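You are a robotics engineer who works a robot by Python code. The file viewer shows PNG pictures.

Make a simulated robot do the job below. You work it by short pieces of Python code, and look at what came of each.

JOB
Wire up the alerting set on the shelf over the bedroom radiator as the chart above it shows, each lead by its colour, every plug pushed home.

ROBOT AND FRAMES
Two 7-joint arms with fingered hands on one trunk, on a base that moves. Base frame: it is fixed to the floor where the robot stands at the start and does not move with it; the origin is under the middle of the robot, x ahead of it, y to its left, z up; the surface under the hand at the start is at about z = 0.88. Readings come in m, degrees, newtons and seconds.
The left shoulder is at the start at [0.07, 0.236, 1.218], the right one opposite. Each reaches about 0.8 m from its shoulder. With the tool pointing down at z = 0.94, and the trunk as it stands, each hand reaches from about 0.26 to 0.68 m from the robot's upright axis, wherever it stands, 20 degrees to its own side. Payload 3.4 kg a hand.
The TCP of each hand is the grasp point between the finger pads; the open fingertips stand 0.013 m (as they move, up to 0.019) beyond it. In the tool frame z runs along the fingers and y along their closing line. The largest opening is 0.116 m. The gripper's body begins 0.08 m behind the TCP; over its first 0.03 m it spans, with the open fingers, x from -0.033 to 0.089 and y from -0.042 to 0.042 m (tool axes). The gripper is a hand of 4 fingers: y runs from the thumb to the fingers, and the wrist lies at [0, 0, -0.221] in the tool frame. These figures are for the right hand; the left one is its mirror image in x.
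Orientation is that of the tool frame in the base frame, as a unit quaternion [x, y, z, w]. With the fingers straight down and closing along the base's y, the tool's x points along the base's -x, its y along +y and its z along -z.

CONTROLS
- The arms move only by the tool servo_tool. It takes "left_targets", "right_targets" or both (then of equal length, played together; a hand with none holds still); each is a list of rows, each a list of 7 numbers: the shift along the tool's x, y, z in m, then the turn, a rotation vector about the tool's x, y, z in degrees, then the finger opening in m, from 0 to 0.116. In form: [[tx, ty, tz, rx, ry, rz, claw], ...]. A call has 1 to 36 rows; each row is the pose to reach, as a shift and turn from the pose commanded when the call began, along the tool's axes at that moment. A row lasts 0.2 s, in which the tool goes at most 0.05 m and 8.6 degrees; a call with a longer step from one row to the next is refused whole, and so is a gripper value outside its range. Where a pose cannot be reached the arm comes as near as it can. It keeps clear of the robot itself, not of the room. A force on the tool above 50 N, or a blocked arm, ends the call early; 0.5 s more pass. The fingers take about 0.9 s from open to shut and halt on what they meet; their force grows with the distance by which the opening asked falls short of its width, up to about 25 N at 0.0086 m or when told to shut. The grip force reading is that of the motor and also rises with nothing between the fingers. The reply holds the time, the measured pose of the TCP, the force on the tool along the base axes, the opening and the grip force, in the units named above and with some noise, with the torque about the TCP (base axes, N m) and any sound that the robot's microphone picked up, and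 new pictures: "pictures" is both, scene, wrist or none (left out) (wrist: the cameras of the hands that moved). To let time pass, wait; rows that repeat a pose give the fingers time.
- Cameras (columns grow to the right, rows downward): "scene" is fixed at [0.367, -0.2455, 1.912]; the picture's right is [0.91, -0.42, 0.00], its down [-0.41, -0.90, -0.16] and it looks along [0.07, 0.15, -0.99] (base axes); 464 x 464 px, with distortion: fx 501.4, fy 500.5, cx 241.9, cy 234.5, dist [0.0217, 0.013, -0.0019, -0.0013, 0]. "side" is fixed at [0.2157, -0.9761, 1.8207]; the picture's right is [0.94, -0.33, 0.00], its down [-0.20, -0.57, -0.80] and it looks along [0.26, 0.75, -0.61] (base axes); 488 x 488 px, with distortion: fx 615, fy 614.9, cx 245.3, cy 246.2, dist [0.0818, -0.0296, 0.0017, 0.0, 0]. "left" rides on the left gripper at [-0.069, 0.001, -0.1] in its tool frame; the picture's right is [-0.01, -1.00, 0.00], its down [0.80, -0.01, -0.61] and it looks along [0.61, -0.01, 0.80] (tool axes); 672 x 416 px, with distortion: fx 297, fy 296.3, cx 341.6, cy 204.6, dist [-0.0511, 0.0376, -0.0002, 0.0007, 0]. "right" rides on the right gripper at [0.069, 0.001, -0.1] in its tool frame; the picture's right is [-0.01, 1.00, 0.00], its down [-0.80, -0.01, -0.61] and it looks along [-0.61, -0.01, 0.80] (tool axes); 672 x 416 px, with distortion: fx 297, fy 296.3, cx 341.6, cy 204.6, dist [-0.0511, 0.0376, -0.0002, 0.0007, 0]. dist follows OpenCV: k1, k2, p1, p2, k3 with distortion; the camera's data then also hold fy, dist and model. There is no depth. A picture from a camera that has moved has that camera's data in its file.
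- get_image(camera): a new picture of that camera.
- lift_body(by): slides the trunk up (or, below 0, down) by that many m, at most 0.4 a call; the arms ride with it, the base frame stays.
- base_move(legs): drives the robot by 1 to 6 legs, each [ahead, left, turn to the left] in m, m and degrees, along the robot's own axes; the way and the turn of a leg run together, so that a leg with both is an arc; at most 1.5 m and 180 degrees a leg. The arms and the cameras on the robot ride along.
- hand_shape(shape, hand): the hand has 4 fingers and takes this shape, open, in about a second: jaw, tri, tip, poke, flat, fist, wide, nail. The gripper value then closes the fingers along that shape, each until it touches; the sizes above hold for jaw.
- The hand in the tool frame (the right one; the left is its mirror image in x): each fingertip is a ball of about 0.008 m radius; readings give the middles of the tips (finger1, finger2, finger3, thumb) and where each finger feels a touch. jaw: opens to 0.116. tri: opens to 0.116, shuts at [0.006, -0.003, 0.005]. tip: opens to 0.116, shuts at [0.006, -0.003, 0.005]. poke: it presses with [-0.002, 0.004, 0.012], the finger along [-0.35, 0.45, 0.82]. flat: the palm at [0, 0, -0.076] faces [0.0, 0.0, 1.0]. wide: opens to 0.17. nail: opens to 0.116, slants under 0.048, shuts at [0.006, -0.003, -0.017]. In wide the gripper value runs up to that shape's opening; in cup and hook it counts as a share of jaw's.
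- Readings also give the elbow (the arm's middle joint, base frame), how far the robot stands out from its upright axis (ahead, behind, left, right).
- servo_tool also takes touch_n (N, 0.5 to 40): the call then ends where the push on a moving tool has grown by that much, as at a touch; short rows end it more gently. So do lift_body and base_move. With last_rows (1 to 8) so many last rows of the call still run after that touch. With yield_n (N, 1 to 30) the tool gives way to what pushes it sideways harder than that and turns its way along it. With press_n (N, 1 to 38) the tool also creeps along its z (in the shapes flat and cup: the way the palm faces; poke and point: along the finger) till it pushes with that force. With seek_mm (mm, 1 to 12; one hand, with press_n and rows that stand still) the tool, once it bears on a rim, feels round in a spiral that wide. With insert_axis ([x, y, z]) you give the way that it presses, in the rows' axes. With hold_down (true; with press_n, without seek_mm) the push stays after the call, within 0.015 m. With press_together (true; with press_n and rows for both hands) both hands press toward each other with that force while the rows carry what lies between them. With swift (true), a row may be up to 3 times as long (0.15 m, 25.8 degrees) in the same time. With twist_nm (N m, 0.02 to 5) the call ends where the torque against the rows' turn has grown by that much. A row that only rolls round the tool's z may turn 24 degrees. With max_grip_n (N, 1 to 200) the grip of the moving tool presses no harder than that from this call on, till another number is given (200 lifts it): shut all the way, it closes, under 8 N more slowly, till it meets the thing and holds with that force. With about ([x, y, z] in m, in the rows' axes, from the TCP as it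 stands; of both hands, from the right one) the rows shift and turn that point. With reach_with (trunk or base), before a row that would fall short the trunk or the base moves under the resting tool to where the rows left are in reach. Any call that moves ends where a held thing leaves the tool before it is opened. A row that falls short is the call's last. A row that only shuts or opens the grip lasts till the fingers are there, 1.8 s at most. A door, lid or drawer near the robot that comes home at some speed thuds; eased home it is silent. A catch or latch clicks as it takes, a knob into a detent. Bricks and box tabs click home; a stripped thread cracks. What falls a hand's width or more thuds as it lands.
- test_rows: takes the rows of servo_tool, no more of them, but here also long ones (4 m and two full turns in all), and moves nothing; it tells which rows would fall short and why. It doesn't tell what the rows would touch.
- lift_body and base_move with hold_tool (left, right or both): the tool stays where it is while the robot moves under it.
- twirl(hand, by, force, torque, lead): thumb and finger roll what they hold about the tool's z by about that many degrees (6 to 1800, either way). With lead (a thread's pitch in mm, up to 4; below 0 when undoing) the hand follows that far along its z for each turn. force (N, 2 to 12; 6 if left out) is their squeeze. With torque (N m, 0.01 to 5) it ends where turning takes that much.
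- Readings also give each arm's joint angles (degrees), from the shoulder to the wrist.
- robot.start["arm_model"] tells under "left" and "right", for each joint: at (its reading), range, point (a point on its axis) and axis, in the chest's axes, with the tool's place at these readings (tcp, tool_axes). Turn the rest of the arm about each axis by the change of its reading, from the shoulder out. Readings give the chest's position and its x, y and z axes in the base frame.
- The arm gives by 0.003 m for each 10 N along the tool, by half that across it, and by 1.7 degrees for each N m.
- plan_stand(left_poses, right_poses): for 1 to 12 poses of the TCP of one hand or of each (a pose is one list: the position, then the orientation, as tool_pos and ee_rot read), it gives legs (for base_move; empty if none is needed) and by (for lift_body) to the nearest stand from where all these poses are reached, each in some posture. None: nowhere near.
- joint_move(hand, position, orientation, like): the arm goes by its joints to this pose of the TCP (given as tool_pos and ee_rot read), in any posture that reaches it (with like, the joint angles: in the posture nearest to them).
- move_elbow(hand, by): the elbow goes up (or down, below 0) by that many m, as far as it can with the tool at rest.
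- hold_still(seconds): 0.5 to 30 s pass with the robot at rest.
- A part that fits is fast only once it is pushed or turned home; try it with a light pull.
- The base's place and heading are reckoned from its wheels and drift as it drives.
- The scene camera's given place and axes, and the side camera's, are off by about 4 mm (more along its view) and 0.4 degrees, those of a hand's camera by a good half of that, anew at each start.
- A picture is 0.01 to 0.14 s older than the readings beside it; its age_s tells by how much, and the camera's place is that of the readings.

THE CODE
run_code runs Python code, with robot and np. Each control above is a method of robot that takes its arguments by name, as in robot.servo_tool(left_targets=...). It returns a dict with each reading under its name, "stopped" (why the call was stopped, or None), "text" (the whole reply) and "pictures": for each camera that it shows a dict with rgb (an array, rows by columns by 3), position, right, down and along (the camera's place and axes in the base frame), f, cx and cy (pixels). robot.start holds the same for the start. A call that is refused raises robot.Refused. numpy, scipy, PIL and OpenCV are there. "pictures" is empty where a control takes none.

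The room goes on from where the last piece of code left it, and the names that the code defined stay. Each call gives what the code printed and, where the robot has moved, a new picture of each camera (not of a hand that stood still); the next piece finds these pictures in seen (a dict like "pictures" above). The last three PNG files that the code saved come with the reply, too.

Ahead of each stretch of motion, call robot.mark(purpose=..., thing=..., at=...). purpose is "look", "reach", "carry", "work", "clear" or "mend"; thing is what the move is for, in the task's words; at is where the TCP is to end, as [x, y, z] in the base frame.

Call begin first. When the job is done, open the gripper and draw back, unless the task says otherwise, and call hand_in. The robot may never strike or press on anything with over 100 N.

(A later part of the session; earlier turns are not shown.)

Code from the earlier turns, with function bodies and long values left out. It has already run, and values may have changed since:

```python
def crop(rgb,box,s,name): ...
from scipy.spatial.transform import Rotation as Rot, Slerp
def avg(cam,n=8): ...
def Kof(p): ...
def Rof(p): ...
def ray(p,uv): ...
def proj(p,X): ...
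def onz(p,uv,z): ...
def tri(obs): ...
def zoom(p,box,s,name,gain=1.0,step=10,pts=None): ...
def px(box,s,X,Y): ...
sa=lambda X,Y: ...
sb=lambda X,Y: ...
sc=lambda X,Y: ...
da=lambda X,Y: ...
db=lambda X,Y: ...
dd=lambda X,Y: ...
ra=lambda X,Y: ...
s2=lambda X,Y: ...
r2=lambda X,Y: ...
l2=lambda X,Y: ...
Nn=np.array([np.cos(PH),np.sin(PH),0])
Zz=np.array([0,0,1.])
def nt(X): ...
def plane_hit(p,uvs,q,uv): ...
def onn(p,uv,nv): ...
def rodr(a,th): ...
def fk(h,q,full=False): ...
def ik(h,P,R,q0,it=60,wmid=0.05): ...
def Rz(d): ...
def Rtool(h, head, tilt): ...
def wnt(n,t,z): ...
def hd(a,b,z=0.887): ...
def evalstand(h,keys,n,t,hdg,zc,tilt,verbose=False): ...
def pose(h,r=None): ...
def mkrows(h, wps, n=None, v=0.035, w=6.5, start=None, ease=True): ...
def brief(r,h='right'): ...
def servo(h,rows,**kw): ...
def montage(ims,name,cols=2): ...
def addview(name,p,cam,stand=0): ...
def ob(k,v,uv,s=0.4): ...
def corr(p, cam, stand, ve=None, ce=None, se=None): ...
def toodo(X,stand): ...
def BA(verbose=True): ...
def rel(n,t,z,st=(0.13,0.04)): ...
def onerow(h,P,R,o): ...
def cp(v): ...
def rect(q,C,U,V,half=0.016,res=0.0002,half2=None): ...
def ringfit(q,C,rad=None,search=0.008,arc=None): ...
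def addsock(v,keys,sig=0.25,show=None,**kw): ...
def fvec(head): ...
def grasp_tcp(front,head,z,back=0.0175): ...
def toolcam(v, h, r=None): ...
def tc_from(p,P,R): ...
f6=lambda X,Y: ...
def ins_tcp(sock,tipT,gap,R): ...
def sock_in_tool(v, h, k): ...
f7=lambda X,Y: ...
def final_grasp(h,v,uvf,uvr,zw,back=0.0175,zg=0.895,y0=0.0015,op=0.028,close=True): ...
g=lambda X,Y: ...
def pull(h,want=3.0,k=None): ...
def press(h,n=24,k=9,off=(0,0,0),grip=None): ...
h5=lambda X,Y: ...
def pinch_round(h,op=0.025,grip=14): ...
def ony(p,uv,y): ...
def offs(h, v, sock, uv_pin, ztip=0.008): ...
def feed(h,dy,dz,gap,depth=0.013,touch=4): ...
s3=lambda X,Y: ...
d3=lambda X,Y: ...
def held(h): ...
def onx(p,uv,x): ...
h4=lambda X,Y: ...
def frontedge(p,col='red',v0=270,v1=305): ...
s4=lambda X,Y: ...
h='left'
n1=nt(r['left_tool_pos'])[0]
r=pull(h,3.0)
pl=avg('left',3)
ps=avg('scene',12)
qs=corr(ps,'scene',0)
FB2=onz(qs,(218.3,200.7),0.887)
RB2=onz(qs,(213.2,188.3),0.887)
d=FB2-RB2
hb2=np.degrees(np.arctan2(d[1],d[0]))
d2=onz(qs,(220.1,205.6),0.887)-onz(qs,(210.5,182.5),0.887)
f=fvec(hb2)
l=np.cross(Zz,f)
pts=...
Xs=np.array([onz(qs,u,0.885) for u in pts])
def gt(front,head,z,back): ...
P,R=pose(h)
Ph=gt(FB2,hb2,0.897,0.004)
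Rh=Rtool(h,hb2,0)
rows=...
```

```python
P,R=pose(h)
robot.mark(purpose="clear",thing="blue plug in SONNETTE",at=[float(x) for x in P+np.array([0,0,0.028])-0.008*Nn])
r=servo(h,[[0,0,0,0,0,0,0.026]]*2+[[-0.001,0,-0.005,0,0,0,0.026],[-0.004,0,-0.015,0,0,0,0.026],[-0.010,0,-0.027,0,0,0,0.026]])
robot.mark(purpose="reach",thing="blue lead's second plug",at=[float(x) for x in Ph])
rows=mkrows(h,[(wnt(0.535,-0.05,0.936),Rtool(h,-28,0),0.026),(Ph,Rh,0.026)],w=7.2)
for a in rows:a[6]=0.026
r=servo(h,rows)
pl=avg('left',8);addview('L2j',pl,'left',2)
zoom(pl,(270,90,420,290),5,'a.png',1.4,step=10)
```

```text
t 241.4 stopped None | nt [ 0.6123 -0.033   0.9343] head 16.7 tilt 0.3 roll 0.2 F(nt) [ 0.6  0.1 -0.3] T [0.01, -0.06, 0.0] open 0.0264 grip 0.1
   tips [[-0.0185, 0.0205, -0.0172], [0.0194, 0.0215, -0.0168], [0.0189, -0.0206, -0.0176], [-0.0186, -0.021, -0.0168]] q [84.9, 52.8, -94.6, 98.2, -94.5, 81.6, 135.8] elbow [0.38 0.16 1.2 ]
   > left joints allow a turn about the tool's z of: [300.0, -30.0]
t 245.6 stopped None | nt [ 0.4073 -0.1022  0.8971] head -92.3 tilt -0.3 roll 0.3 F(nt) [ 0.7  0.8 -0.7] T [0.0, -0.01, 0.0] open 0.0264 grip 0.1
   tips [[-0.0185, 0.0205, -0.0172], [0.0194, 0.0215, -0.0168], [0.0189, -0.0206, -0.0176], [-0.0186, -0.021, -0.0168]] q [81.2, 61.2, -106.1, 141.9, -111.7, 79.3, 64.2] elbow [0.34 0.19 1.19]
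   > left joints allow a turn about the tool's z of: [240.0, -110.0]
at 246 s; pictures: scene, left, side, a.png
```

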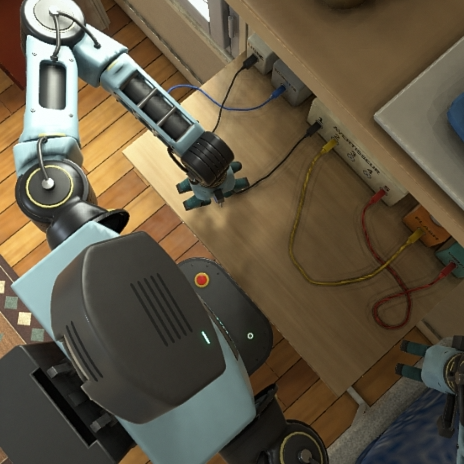

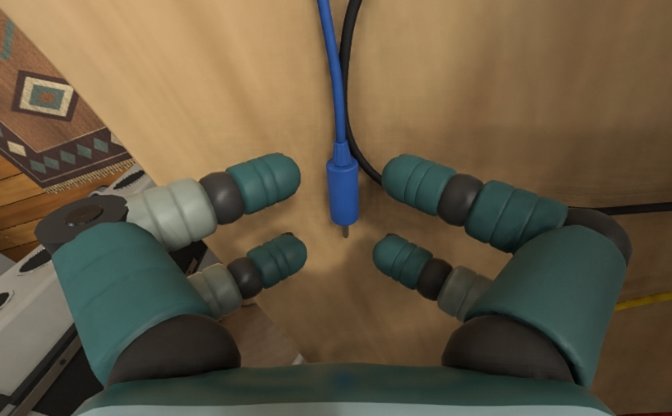

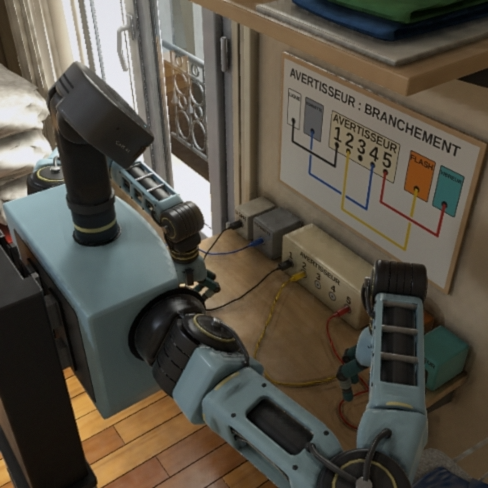

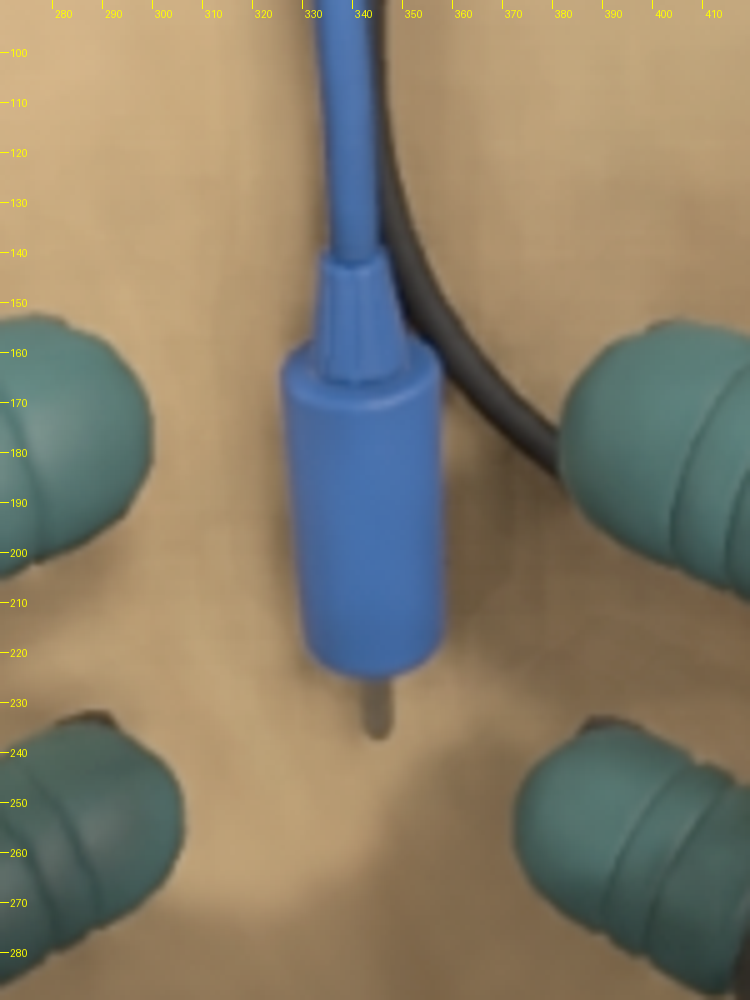

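```python
P,R=pose(h);qt=toolcam('L2j',h)
F=onz(qt,(344.4,225.3),P[2]-0.894);B=onz(qt,(342,170.5),P[2]-0.894);print(F,B,np.linalg.norm(F-B))
A1=onz(qt,(341.8,166),P[2]-0.887);A2=onz(qt,(345.1,235),P[2]-0.887);print(A1,A2,np.degrees(np.arctan2(*(A2-A1)[1::-1])))
print('pin tip',onz(qt,(345.1,237.5),P[2]-0.887))
for uv in [(343,100),(344.5,120),(349,142),(357,158),(368,171),(380,181)]:
    print(uv,(onz(qt,uv,P[2]-0.882)*1000).round(1))
```

```text
[ 0.0207 -0.0032  0.0031] [-0.0088 -0.0017  0.0031] 0.029551184376519716
[-0.0069 -0.0016  0.0101] [ 0.0334 -0.0038  0.0101] -3.1035376376090165
pin tip [ 0.0352 -0.0038  0.0101]
(343, 100) [-33.5  -1.7  15.1]
(344.5, 120) [-25.4  -2.5  15.1]
(349, 142) [-15.7  -4.5  15.1]
(357, 158) [-8.1 -8.3 15.1]
(368, 171) [ -1.6 -13.5  15.1]
(380, 181) [  3.7 -19.4  15.1]
at 246 s; pictures: none, as the robot has not moved
```

```python
rows=final_grasp(h,'L2j',(344.4,225.3),(342,170.5),0.894,zg=0.8735,op=0.026,close=False,back=0.0188,y0=-0.0013)
end=np.array(rows[-1][:6]);end[5]=-3.0
dv=np.array([np.cos(np.radians(-3)),np.sin(np.radians(-3)),0])
rows=[]
for a,b,fw in [(0.4,0.25,0.0165),(0.8,0.6,0.016),(1,0.88,0.015),(1,1,0.0135),(1,1,0.010),(1,1,0.005),(1,1,0.001),(1,1,0)]:
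    X=end[:3]+dv*fw;X=np.array([X[0]*(a if a<1 else 1),X[1]*a,end[2]*b]);rows.append([*map(float,X),0,0,float(end[5]*a),0.026])
print(np.array(rows).round(4))
Pe=P+R@end[:3]
robot.mark(purpose="reach",thing="blue lead's second plug",at=[float(x) for x in Pe])
r=servo(h,rows)
pl=avg('left',6);addview('L2k',pl,'left',2)
zoom(pl,(270,120,430,320),5,'a.png',1.5,step=10)
```

```text
front [ 0.0207 -0.0032  0.0031] rear [-0.0088 -0.0017  0.0031] len 0.029551184376519716 yaw -2.903196875677575 shift [-0.017   0.0001] 0.023599999999999954
[[-0.0002 -0.0003  0.0059  0.      0.     -1.2     0.026 ]
 [-0.0008 -0.0006  0.0142  0.      0.     -2.4     0.026 ]
 [-0.002  -0.0007  0.0208  0.      0.     -3.      0.026 ]
 [-0.0035 -0.0007  0.0236  0.      0.     -3.      0.026 ]
 [-0.007  -0.0005  0.0236  0.      0.     -3.      0.026 ]
 [-0.012  -0.0002  0.0236  0.      0.     -3.      0.026 ]
 [-0.016   0.      0.0236  0.      0.     -3.      0.026 ]
 [-0.017   0.0001  0.0236  0.      0.     -3.      0.026 ]]
t 247.5 stopped None | nt [ 0.4112 -0.0864  0.8739] head -89.4 tilt -0.0 roll 0.2 F(nt) [ 0.5 -0.9  1.1] T [0.01, 0.0, -0.02] open 0.0264 grip 0.0
   tips [[-0.0185, 0.0205, -0.0172], [0.0194, 0.0215, -0.0168], [0.0189, -0.0206, -0.0176], [-0.0186, -0.021, -0.0168]] q [78.1, 64.1, -108.0, 139.3, -115.7, 76.0, 63.1] elbow [0.33 0.2  1.18]
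   > left joints allow a turn about the tool's z of: [240.0, -110.0]
at 247 s; pictures: scene, left, side, a.png
```

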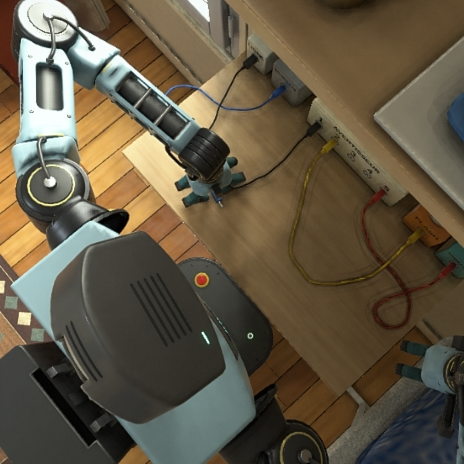

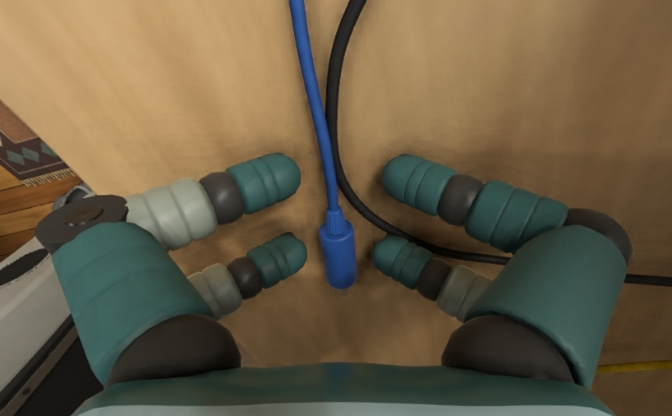

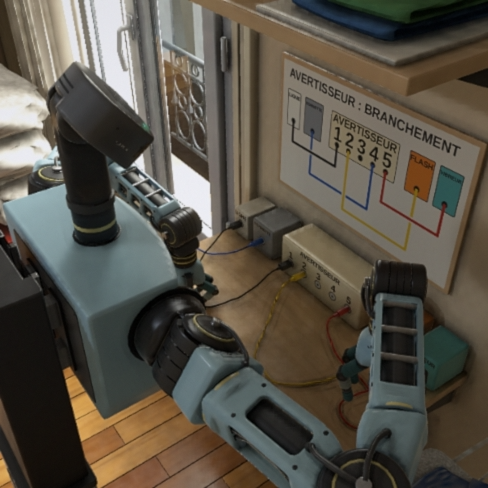

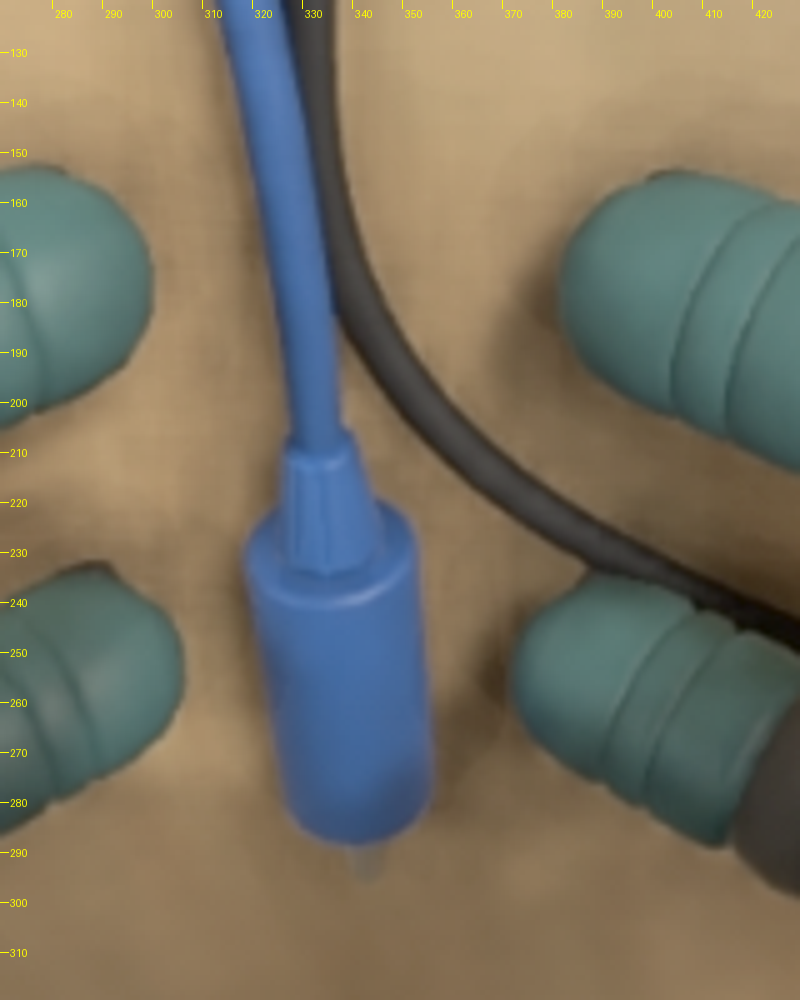

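```python
P,R=pose(h)
rows=final_grasp(h,'L2k',(341.3,288.7),(335.3,240.3),0.894,zg=P[2],op=0.026,close=False,back=0.0185,y0=-0.0013)
s=rows[-1][:6];print(s)
robot.mark(purpose="reach",thing="blue lead's second plug",at=[float(x) for x in P+R@np.array([s[0],s[1],0.0015])])
r=servo(h,[s+[0.026]]*3+[s+[0.0055]]*5,press_n=4,max_grip_n=8)
print(held(h))
pl=avg('left',2);addview('L2l',pl,'left',2)
zoom(pl,(270,120,430,320),5,'a.png',1.5,step=10)
```

```text
front [ 0.0374 -0.0019 -0.0201] rear [ 0.0079  0.0007 -0.0201] len 0.029614674052540566 yaw -5.020836139009286 shift [0.0001 0.0026] 0.0
[0.00010971933635115076, 0.0026427007157771767, 0.0, 0.0, 0.0, -5.020836139009286]
t 249.8 stopped stopped in row 4 (left hand): the held thing left the tool; the commanded pose is now the measured one | nt [ 0.4092 -0.0852  0.8714] head -84.4 tilt -0.0 roll 0.2 F(nt) [0.6 0.7 1.9] T [-0.05, -0.01, 0.03] open 0.0071 grip 7.9
   tips [[-0.0196, 0.0077, -0.0205], [0.0192, 0.0119, -0.0175], [0.0199, -0.013, -0.0178], [-0.019, -0.009, -0.0203]] q [77.1, 64.4, -107.7, 139.5, -116.4, 75.9, 68.1] elbow [0.33 0.2  1.18]
   > left_mean force: [0.4, -0.56, 2.24]
   > left_touch: [-, [0.0186, 0.0072, -0.0167], [0.0187, -0.007, -0.0171], -]
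   > right_mean force: [-0.1, 0.09, -0.1]
   > left joints allow a turn about the tool's z of: [250.0, -110.0]
   > stopped in row 4 (left hand): the held thing left the tool; the commanded pose is now the measured one
True
at 250 s; pictures: scene, left, side, a.png
```

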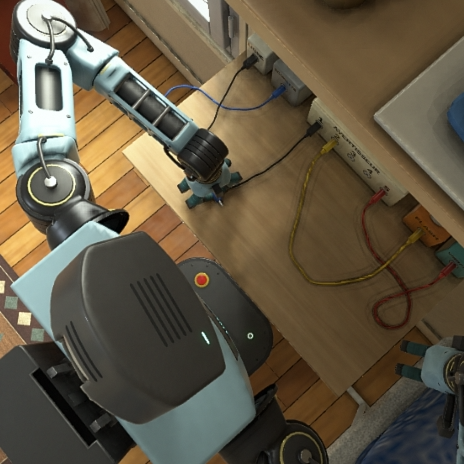

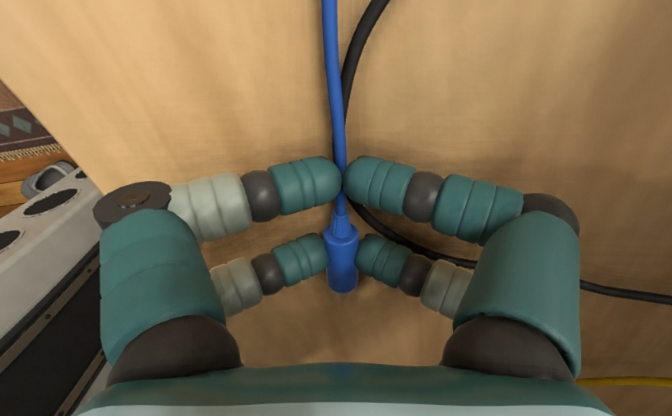

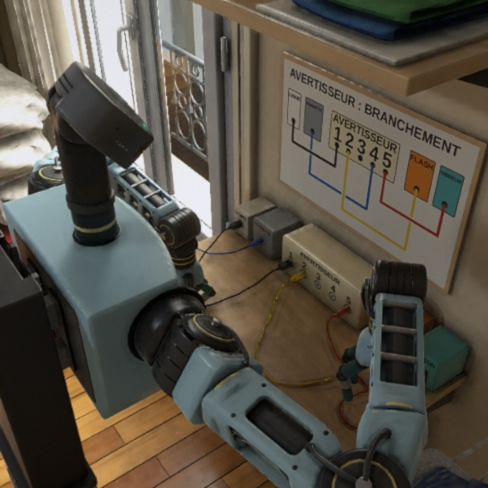

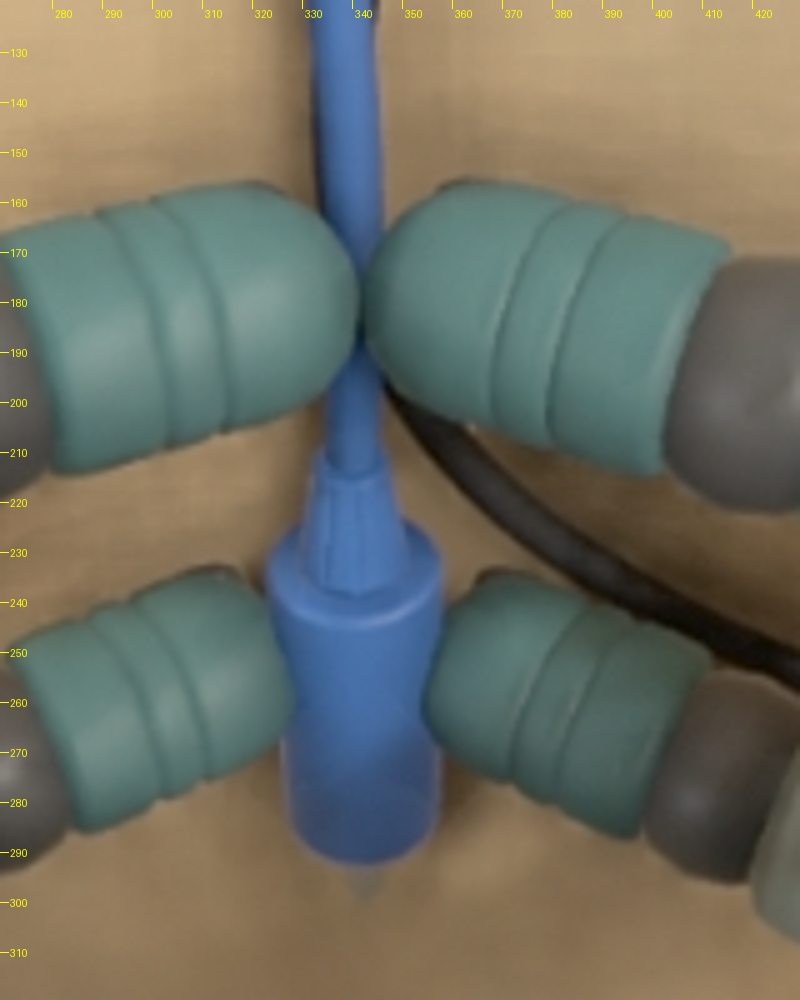

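```python
Rg=Rtool(h,16.8,0);Pg=ins_tcp('4',[0.050,0.0,-0.0155],0.009,Rg);print(nt(Pg))
robot.mark(purpose="carry",thing="blue lead's second plug to socket 4",at=[float(x) for x in Pg])
rows=[[x,y,z,0,0,0,0.0] for x,y,z in [(0,0,-0.004),(0,0,-0.012),(0.002,-0.001,-0.022),(0.006,-0.004,-0.031)]]
r=servo(h,rows)
print(held(h))
pl=avg('left',2);addview('L2m',pl,'left',2)
zoom(pl,(270,120,430,320),5,'a.png',1.5,step=10)
```

```text
[ 0.6018 -0.288   0.9055]
t 251.4 stopped None | nt [ 0.4115 -0.093   0.9013] head -84.4 tilt -0.1 roll 0.2 F(nt) [ 0.6 -0.4  0. ] T [0.02, 0.04, 0.0] open 0.0045 grip 8.0
   tips [[-0.0196, 0.0077, -0.0205], [0.019, 0.0118, -0.0175], [0.0188, -0.0123, -0.0179], [-0.0197, -0.0079, -0.0188]] q [80.2, 64.3, -103.9, 142.0, -110.7, 79.8, 68.9] elbow [0.33 0.19 1.19]
   > left_touch: [-, [0.0176, 0.0066, -0.0168], [0.019, -0.0072, -0.0161], -]
   > left joints allow a turn about the tool's z of: [240.0, -100.0]
True
at 253 s; pictures: scene, left, side, a.png
```

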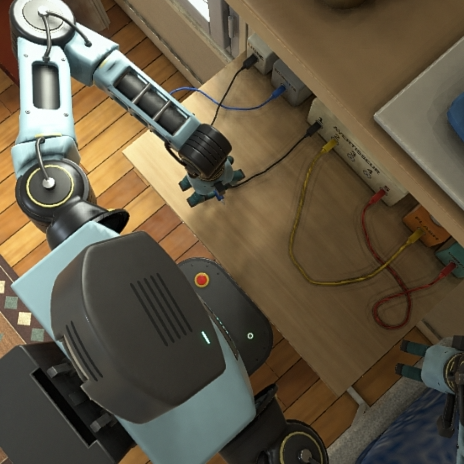

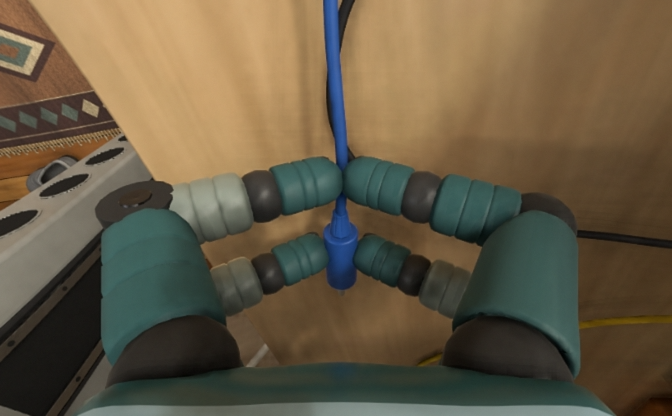

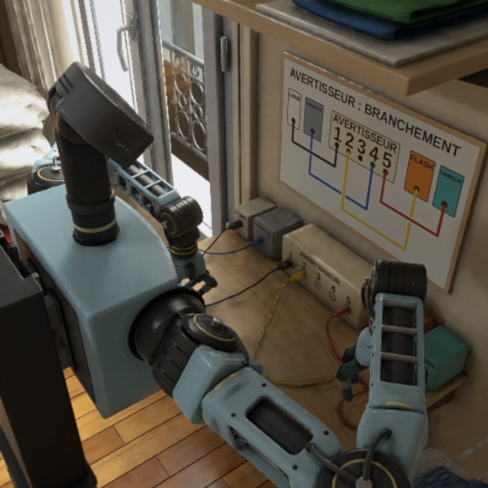

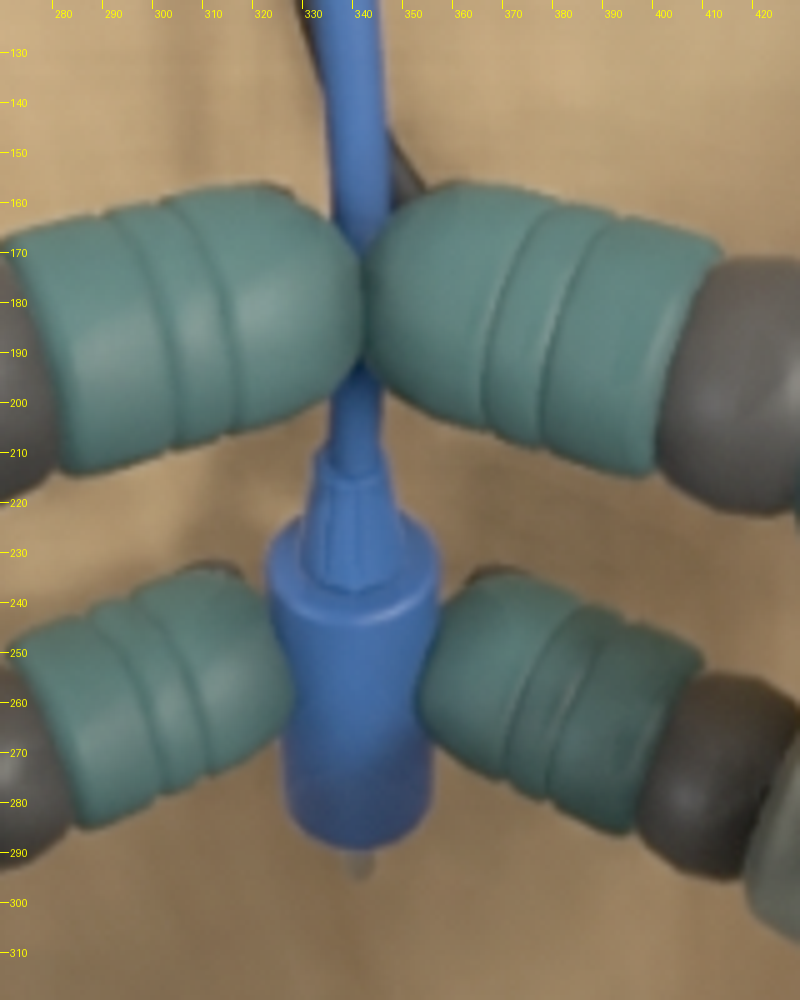

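```python
Rg=Rot.from_rotvec(-np.radians(11)*Nn).as_matrix()@Rtool(h,16.8,3.0)
Pg=ins_tcp('4',[0.050,-0.0003,-0.0135],0.010,Rg);print(nt(Pg))
Rm=Rot.from_rotvec(-np.radians(6)*Nn).as_matrix()@Rtool(h,-22,2.0)
rows=mkrows(h,[(wnt(0.505,-0.235,0.910),Rm,0.0),(Pg,Rg,0.0)],w=7.0)
for a in rows:a[6]=0.0
t=robot.test_rows(left_targets=rows);print(len(rows),t['text'][:200])
assert 'every row is in reach' in t['text']
r=servo(h,rows)
print(held(h))
pl=avg('left',6);addview('L2n',pl,'left',2)
zoom(pl,(280,200,400,350),7,'a.png',1.6,step=10)
```

```text
[ 0.6015 -0.2914  0.9052]
18 every row is in reach
left fingertips at the last pose, as now bent (base frame): [[0.642, -0.114, 0.926], [0.68, -0.108, 0.926], [0.673, -0.085, 0.921], [0.638, -0.1, 0.922]]
t 258.7 stopped None | nt [ 0.6034 -0.2901  0.9069] head 17.4 tilt 2.7 roll 11.3 F(nt) [-0.5 -0.  -0.7] T [-0.01, -0.03, -0.03] open 0.0044 grip 8.1
   tips [[-0.0196, 0.0077, -0.0205], [0.019, 0.0118, -0.0175], [0.0188, -0.0123, -0.0179], [-0.0197, -0.0079, -0.0188]] q [73.4, 19.0, -86.4, 87.2, -104.1, 75.8, 158.0] elbow [0.45 0.02 1.14]
   > left_touch: [-, [0.0178, 0.0068, -0.0163], [0.0186, -0.0064, -0.0166], -]
   > left joints allow a turn about the tool's z of: [330.0, -10.0]
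True
at 259 s; pictures: scene, left, side, a.png
```

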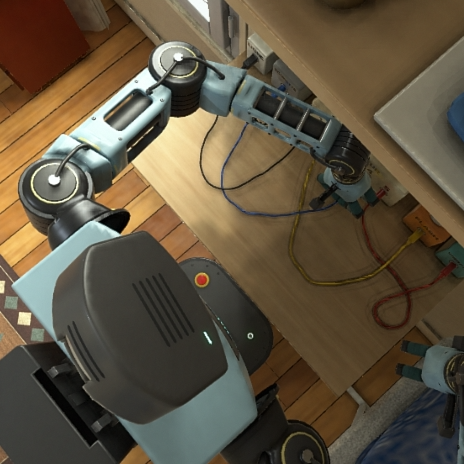

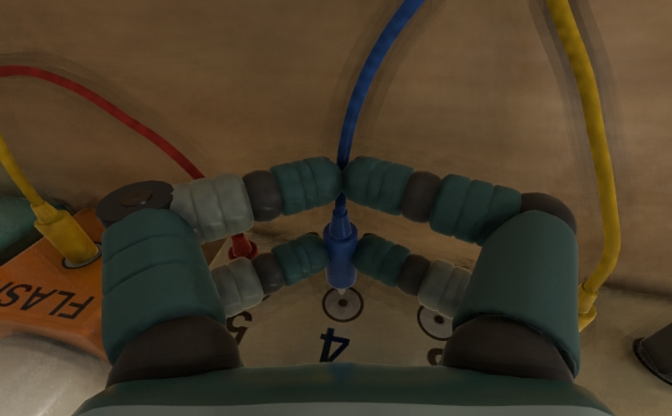

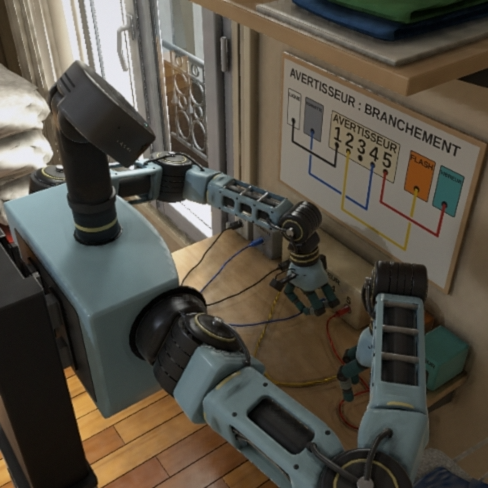

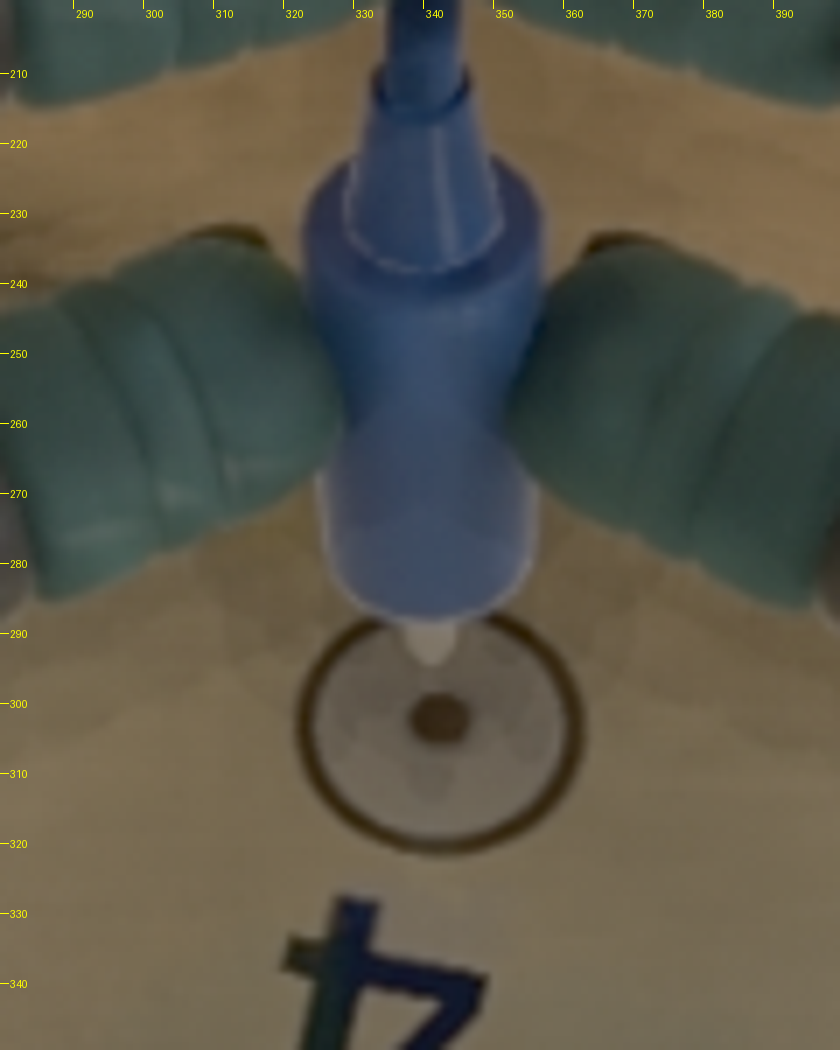

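```python
def pin_z(v,uv,x=0.0495):
    qt=toolcam(v,h);d=ray(qt,uv);s=(x-qt['position'][0])/d[0];return (qt['position']+s*d)[2]
uvp=(341.1,291.0);z=pin_z('L2n',uvp);print(z)
gap,l=offs(h,'L2n','4',uvp,z)
P,R=pose(h);a=R.T@Nn
go=gap-0.0045
robot.mark(purpose="carry",thing="blue lead's second plug to socket 4",at=[float(x) for x in P+R@(a*go+l)])
assert np.linalg.norm(l)<0.005 and 0.002<go<0.009
rows=[[*map(float,a*go*x+l*u),0,0,0,0.0] for x,u in [(0.3,0.6),(0.72,1),(1,1)]]
r=servo(h,rows)
pl=avg('left',6);addview('L2o',pl,'left',2)
zoom(pl,(315,270,365,325),16,'a.png',1.9,step=5)
```

```text
-0.012374470322771891
L2n 4 [342.36 302.49] [-0.23  1.54  9.79] -0.366
socket [ 0.0602 -0.0027 -0.0116] pin [ 0.0495 -0.002  -0.0124] gap 0.0107 off [-0.     -0.0008  0.0003]
t 259.5 stopped None | nt [ 0.6079 -0.2907  0.9058] head 17.3 tilt 3.0 roll 11.1 F(nt) [ 0.3 -0.4 -0.2] T [0.01, 0.0, 0.0] open 0.0044 grip 7.7
   tips [[-0.0196, 0.0077, -0.0205], [0.019, 0.0118, -0.0175], [0.0188, -0.0123, -0.0179], [-0.0197, -0.0079, -0.0188]] q [73.5, 18.6, -86.3, 85.7, -103.8, 75.6, 156.9] elbow [0.45 0.02 1.15]
   > left_touch: [-, [0.0181, 0.0065, -0.0159], [0.0194, -0.0069, -0.0162], -]
   > left joints allow a turn about the tool's z of: [330.0, -40.0]
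at 259 s; pictures: scene, left, side, a.png
```

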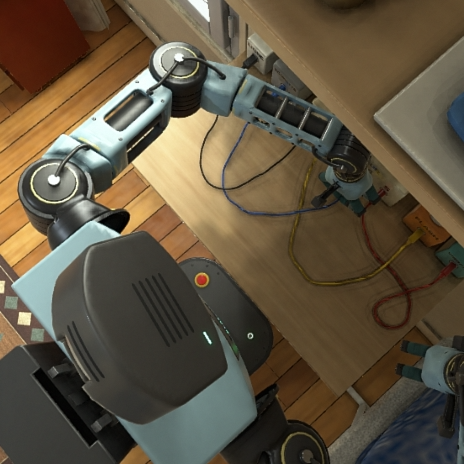

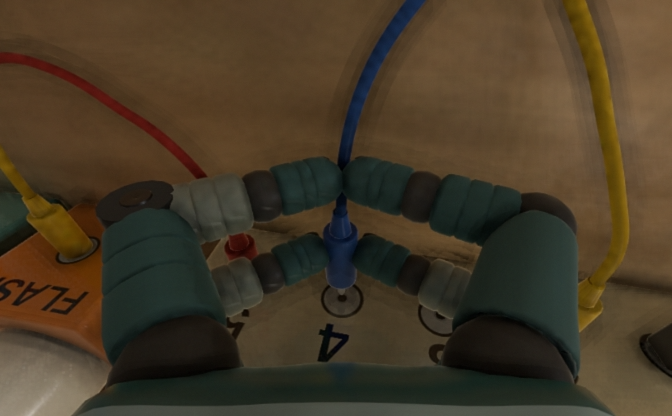

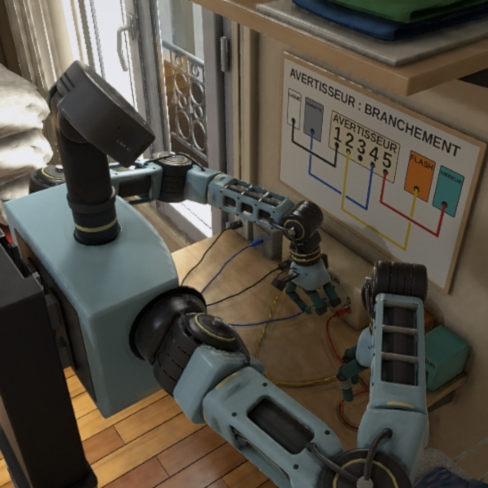

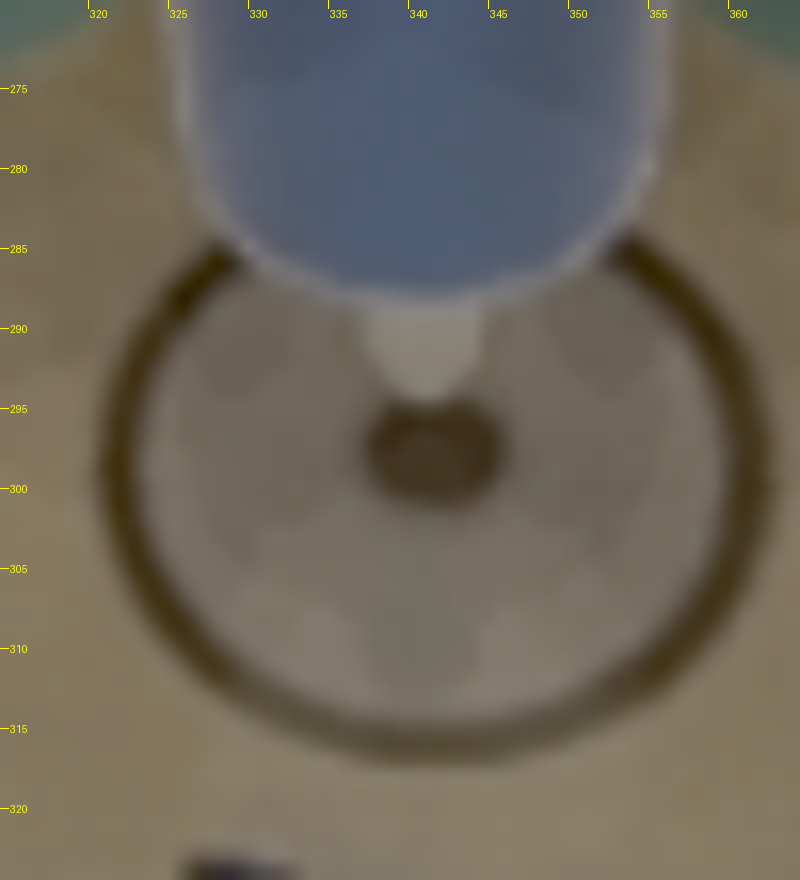

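```python
uvp=(341.0,291.2);z=pin_z('L2o',uvp)
gap,l=offs(h,'L2o','4',uvp,z)
assert np.linalg.norm(l)<0.0012
P,R=pose(h);a=R.T@Nn;off=l+np.array([0,0,-0.0002])
robot.mark(purpose="work",thing="blue plug into socket 4",at=[float(x) for x in P+Nn*0.019])
rows=[[*map(float,a*x+off),0,0,0,0.0] for x in np.arange(0.0015,0.0196,0.0015)]
n0=nt(P)[0];r=servo(h,rows,touch_n=3);print('went',nt(r['left_tool_pos'])[0]-n0)
pl=avg('left',3);addview('L2p',pl,'left',2)
zoom(pl,(300,215,380,325),9,'a.png',1.9,step=5)
```

```text
L2o 4 [341.68 297.94] [-0.34  2.04  9.69] -0.346
socket [ 0.0544 -0.0023 -0.0129] pin [ 0.0495 -0.0019 -0.0125] gap 0.0049 off [ 0.     -0.0004 -0.0007]
t 261.6 stopped stopped in row 8 (left hand): the force on the tool changed by as much as was asked; the commanded pose now lies on the row's line, as far along as the tool got | nt [ 0.6161 -0.2912  0.9062] head 17.3 tilt 2.9 roll 11.2 F(nt) [-0.4 -0.2 -0.6] T [0.06, -0.02, 0.0] open 0.0044 grip 7.8
   tips [[-0.0196, 0.0077, -0.0205], [0.019, 0.0118, -0.0175], [0.0188, -0.0123, -0.0179], [-0.0197, -0.0079, -0.0188]] q [73.6, 17.8, -86.0, 83.3, -103.5, 75.5, 155.3] elbow [0.45 0.02 1.15]
   > left_touch: [-, [0.0172, 0.0068, -0.0153], [0.0191, -0.0066, -0.0157], -]
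   > left joints allow a turn about the tool's z of: [320.0, -20.0]
   > stopped in row 8 (left hand): the force on the tool changed by as much as was asked; the commanded pose now lies on the row's line, as far along as the tool got
went 0.008207716394451059
at 262 s; pictures: scene, left, side, a.png
```

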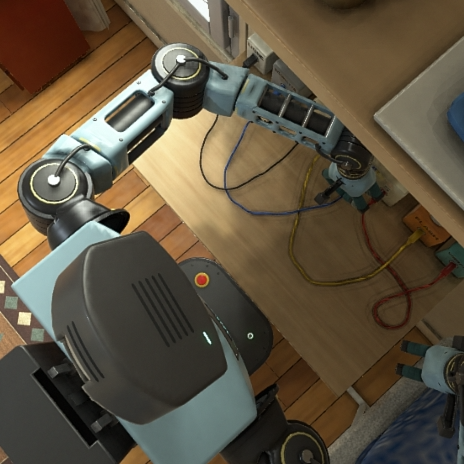

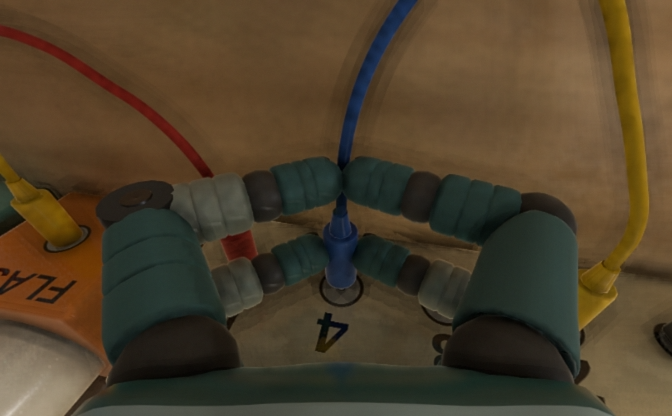

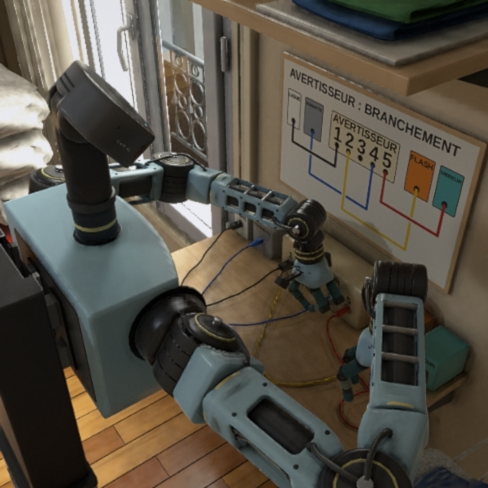

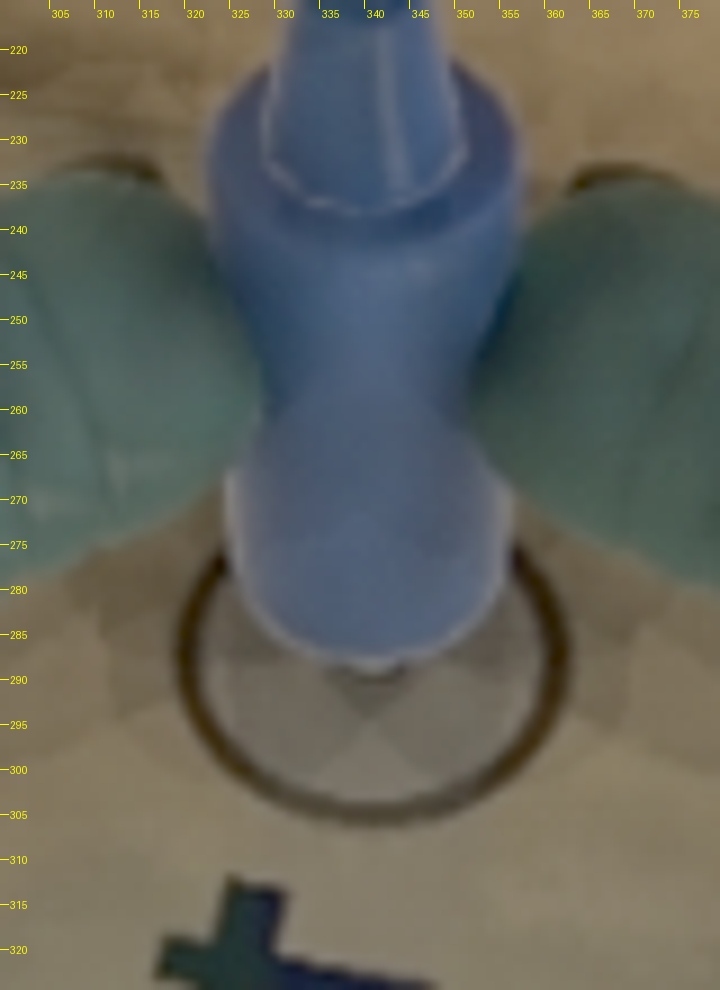

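```python
r=servo(h,[[0,0,0,0,0,0,0.0]]*2,max_grip_n=18)
assert held(h)
n1=nt(r['left_tool_pos'])[0]
r=press(h,20,9)
print('went',nt(r['left_tool_pos'])[0]-n1)
pl=avg('left',3);addview('L2q',pl,'left',2)
zoom(pl,(300,205,380,315),9,'a.png',1.9,step=5)
```

```text
t 262.2 stopped None | nt [ 0.6162 -0.2911  0.9065] head 17.3 tilt 2.8 roll 11.2 F(nt) [ 0.7 -0.   0. ] T [-0.03, 0.0, -0.01] open 0.0032 grip 17.9
   tips [[-0.0192, 0.0059, -0.0203], [0.0187, 0.0107, -0.0167], [0.0193, -0.0115, -0.0169], [-0.0192, -0.0074, -0.0189]] q [73.7, 17.8, -86.0, 83.4, -103.4, 75.6, 155.2] elbow [0.45 0.02 1.15]
   > left_mean force: [0.67, -0.35, -0.43]
   > left_touch: [-, [0.0185, 0.0071, -0.0162], [0.0193, -0.0067, -0.0161], -]
   > right_mean force: [0.02, -0.13, 0.05]
   > left joints allow a turn about the tool's z of: [320.0, -20.0]
t 264.2 stopped None | nt [ 0.6269 -0.29    0.9063] head 17.2 tilt 3.2 roll 11.3 F(nt) [-16.1   1.1  -1.3] T [0.07, -0.22, 0.04] open 0.0032 grip 18.0
   tips [[-0.0192, 0.0059, -0.0203], [0.0187, 0.0107, -0.0167], [0.0193, -0.0115, -0.0169], [-0.0192, -0.0074, -0.0189]] q [73.8, 16.1, -85.7, 79.1, -102.8, 75.4, 152.4] elbow [0.45 0.01 1.15]
   > left_mean force: [-8.66, -2.19, -0.38]
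   > left_touch: [-, [0.0171, 0.0061, -0.0149], [0.0188, -0.0066, -0.0159], -]
   > right_mean force: [-0.08, 0.19, 0.12]
   > left joints allow a turn about the tool's z of: [320.0, -20.0]
   > heard: snap
went 0.010787128522487421
at 264 s; pictures: scene, left, side, a.png
```

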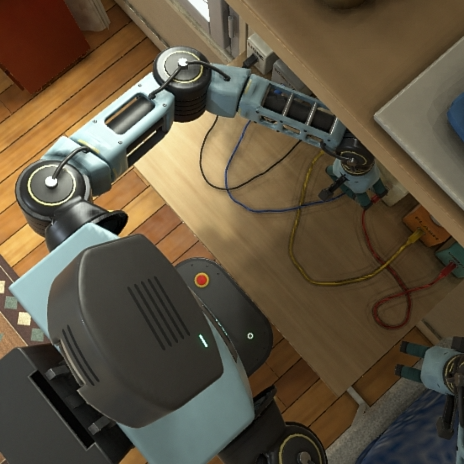

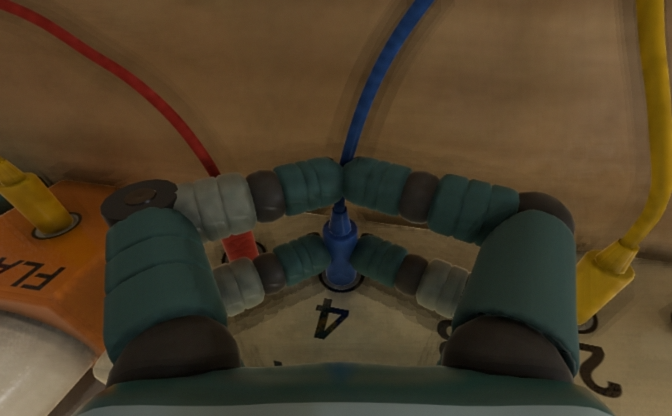

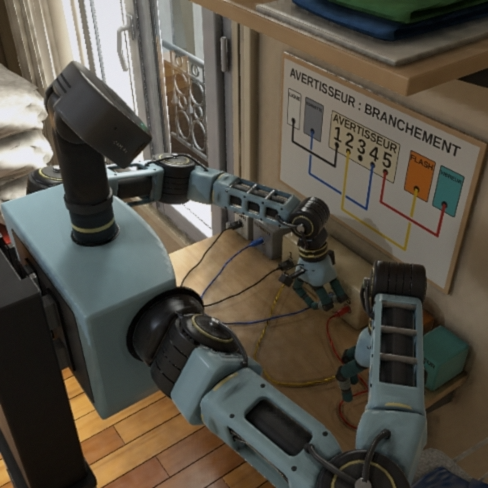

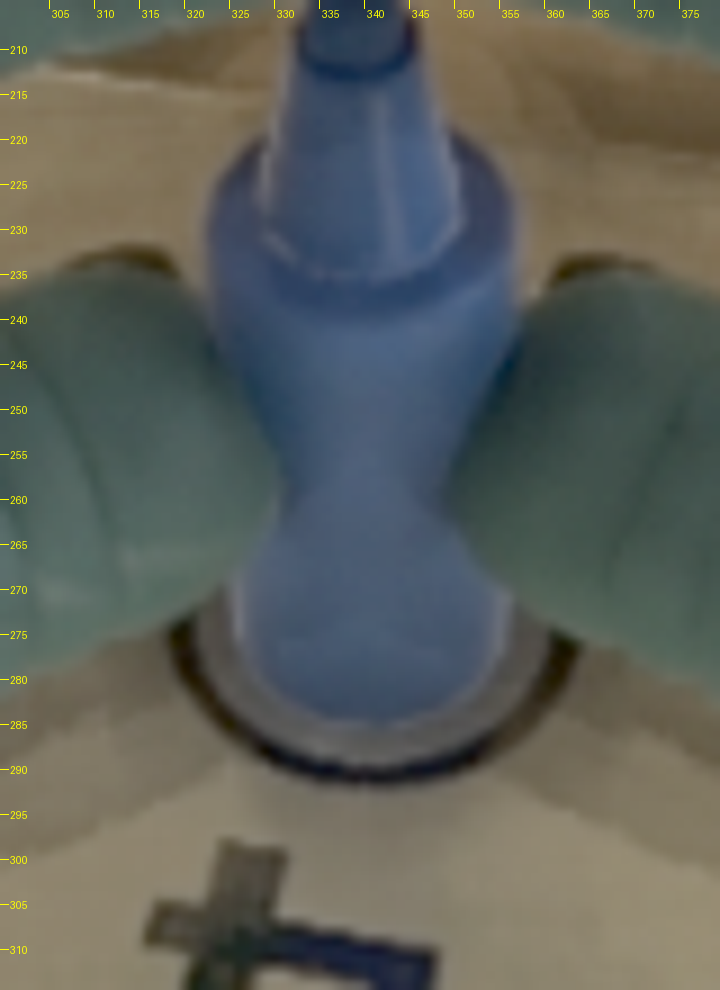

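```python
robot.mark(purpose="work",thing="light pull on the blue plug in socket 4",at=[float(x) for x in pose(h)[0]-0.002*Nn])
r=pull(h,3.0)
pl=avg('left',3);addview('L2r',pl,'left',2)
zoom(pl,(300,205,380,315),9,'a.png',1.9,step=5)
```

```text
back 0.009535215290126776
t 265.3 stopped None | nt [ 0.6263 -0.2912  0.9063] head 17.4 tilt 2.8 roll 11.1 F(nt) [ 4.2 -0.2  0. ] T [0.0, 0.1, -0.06] open 0.0032 grip 18.6
   tips [[-0.0192, 0.0059, -0.0203], [0.0187, 0.0107, -0.0167], [0.0193, -0.0115, -0.0169], [-0.0192, -0.0074, -0.0189]] q [73.8, 17.0, -85.7, 81.1, -103.1, 75.6, 153.7] elbow [0.45 0.01 1.15]
   > left_mean force: [3.33, 0.33, -0.04]
   > left_touch: [-, [0.0177, 0.007, -0.015], [0.019, -0.007, -0.0169], -]
   > right_mean force: [-0.06, 0.01, -0.46]
   > left joints allow a turn about the tool's z of: [320.0, -20.0]
at 265 s; pictures: scene, side, a.png
```

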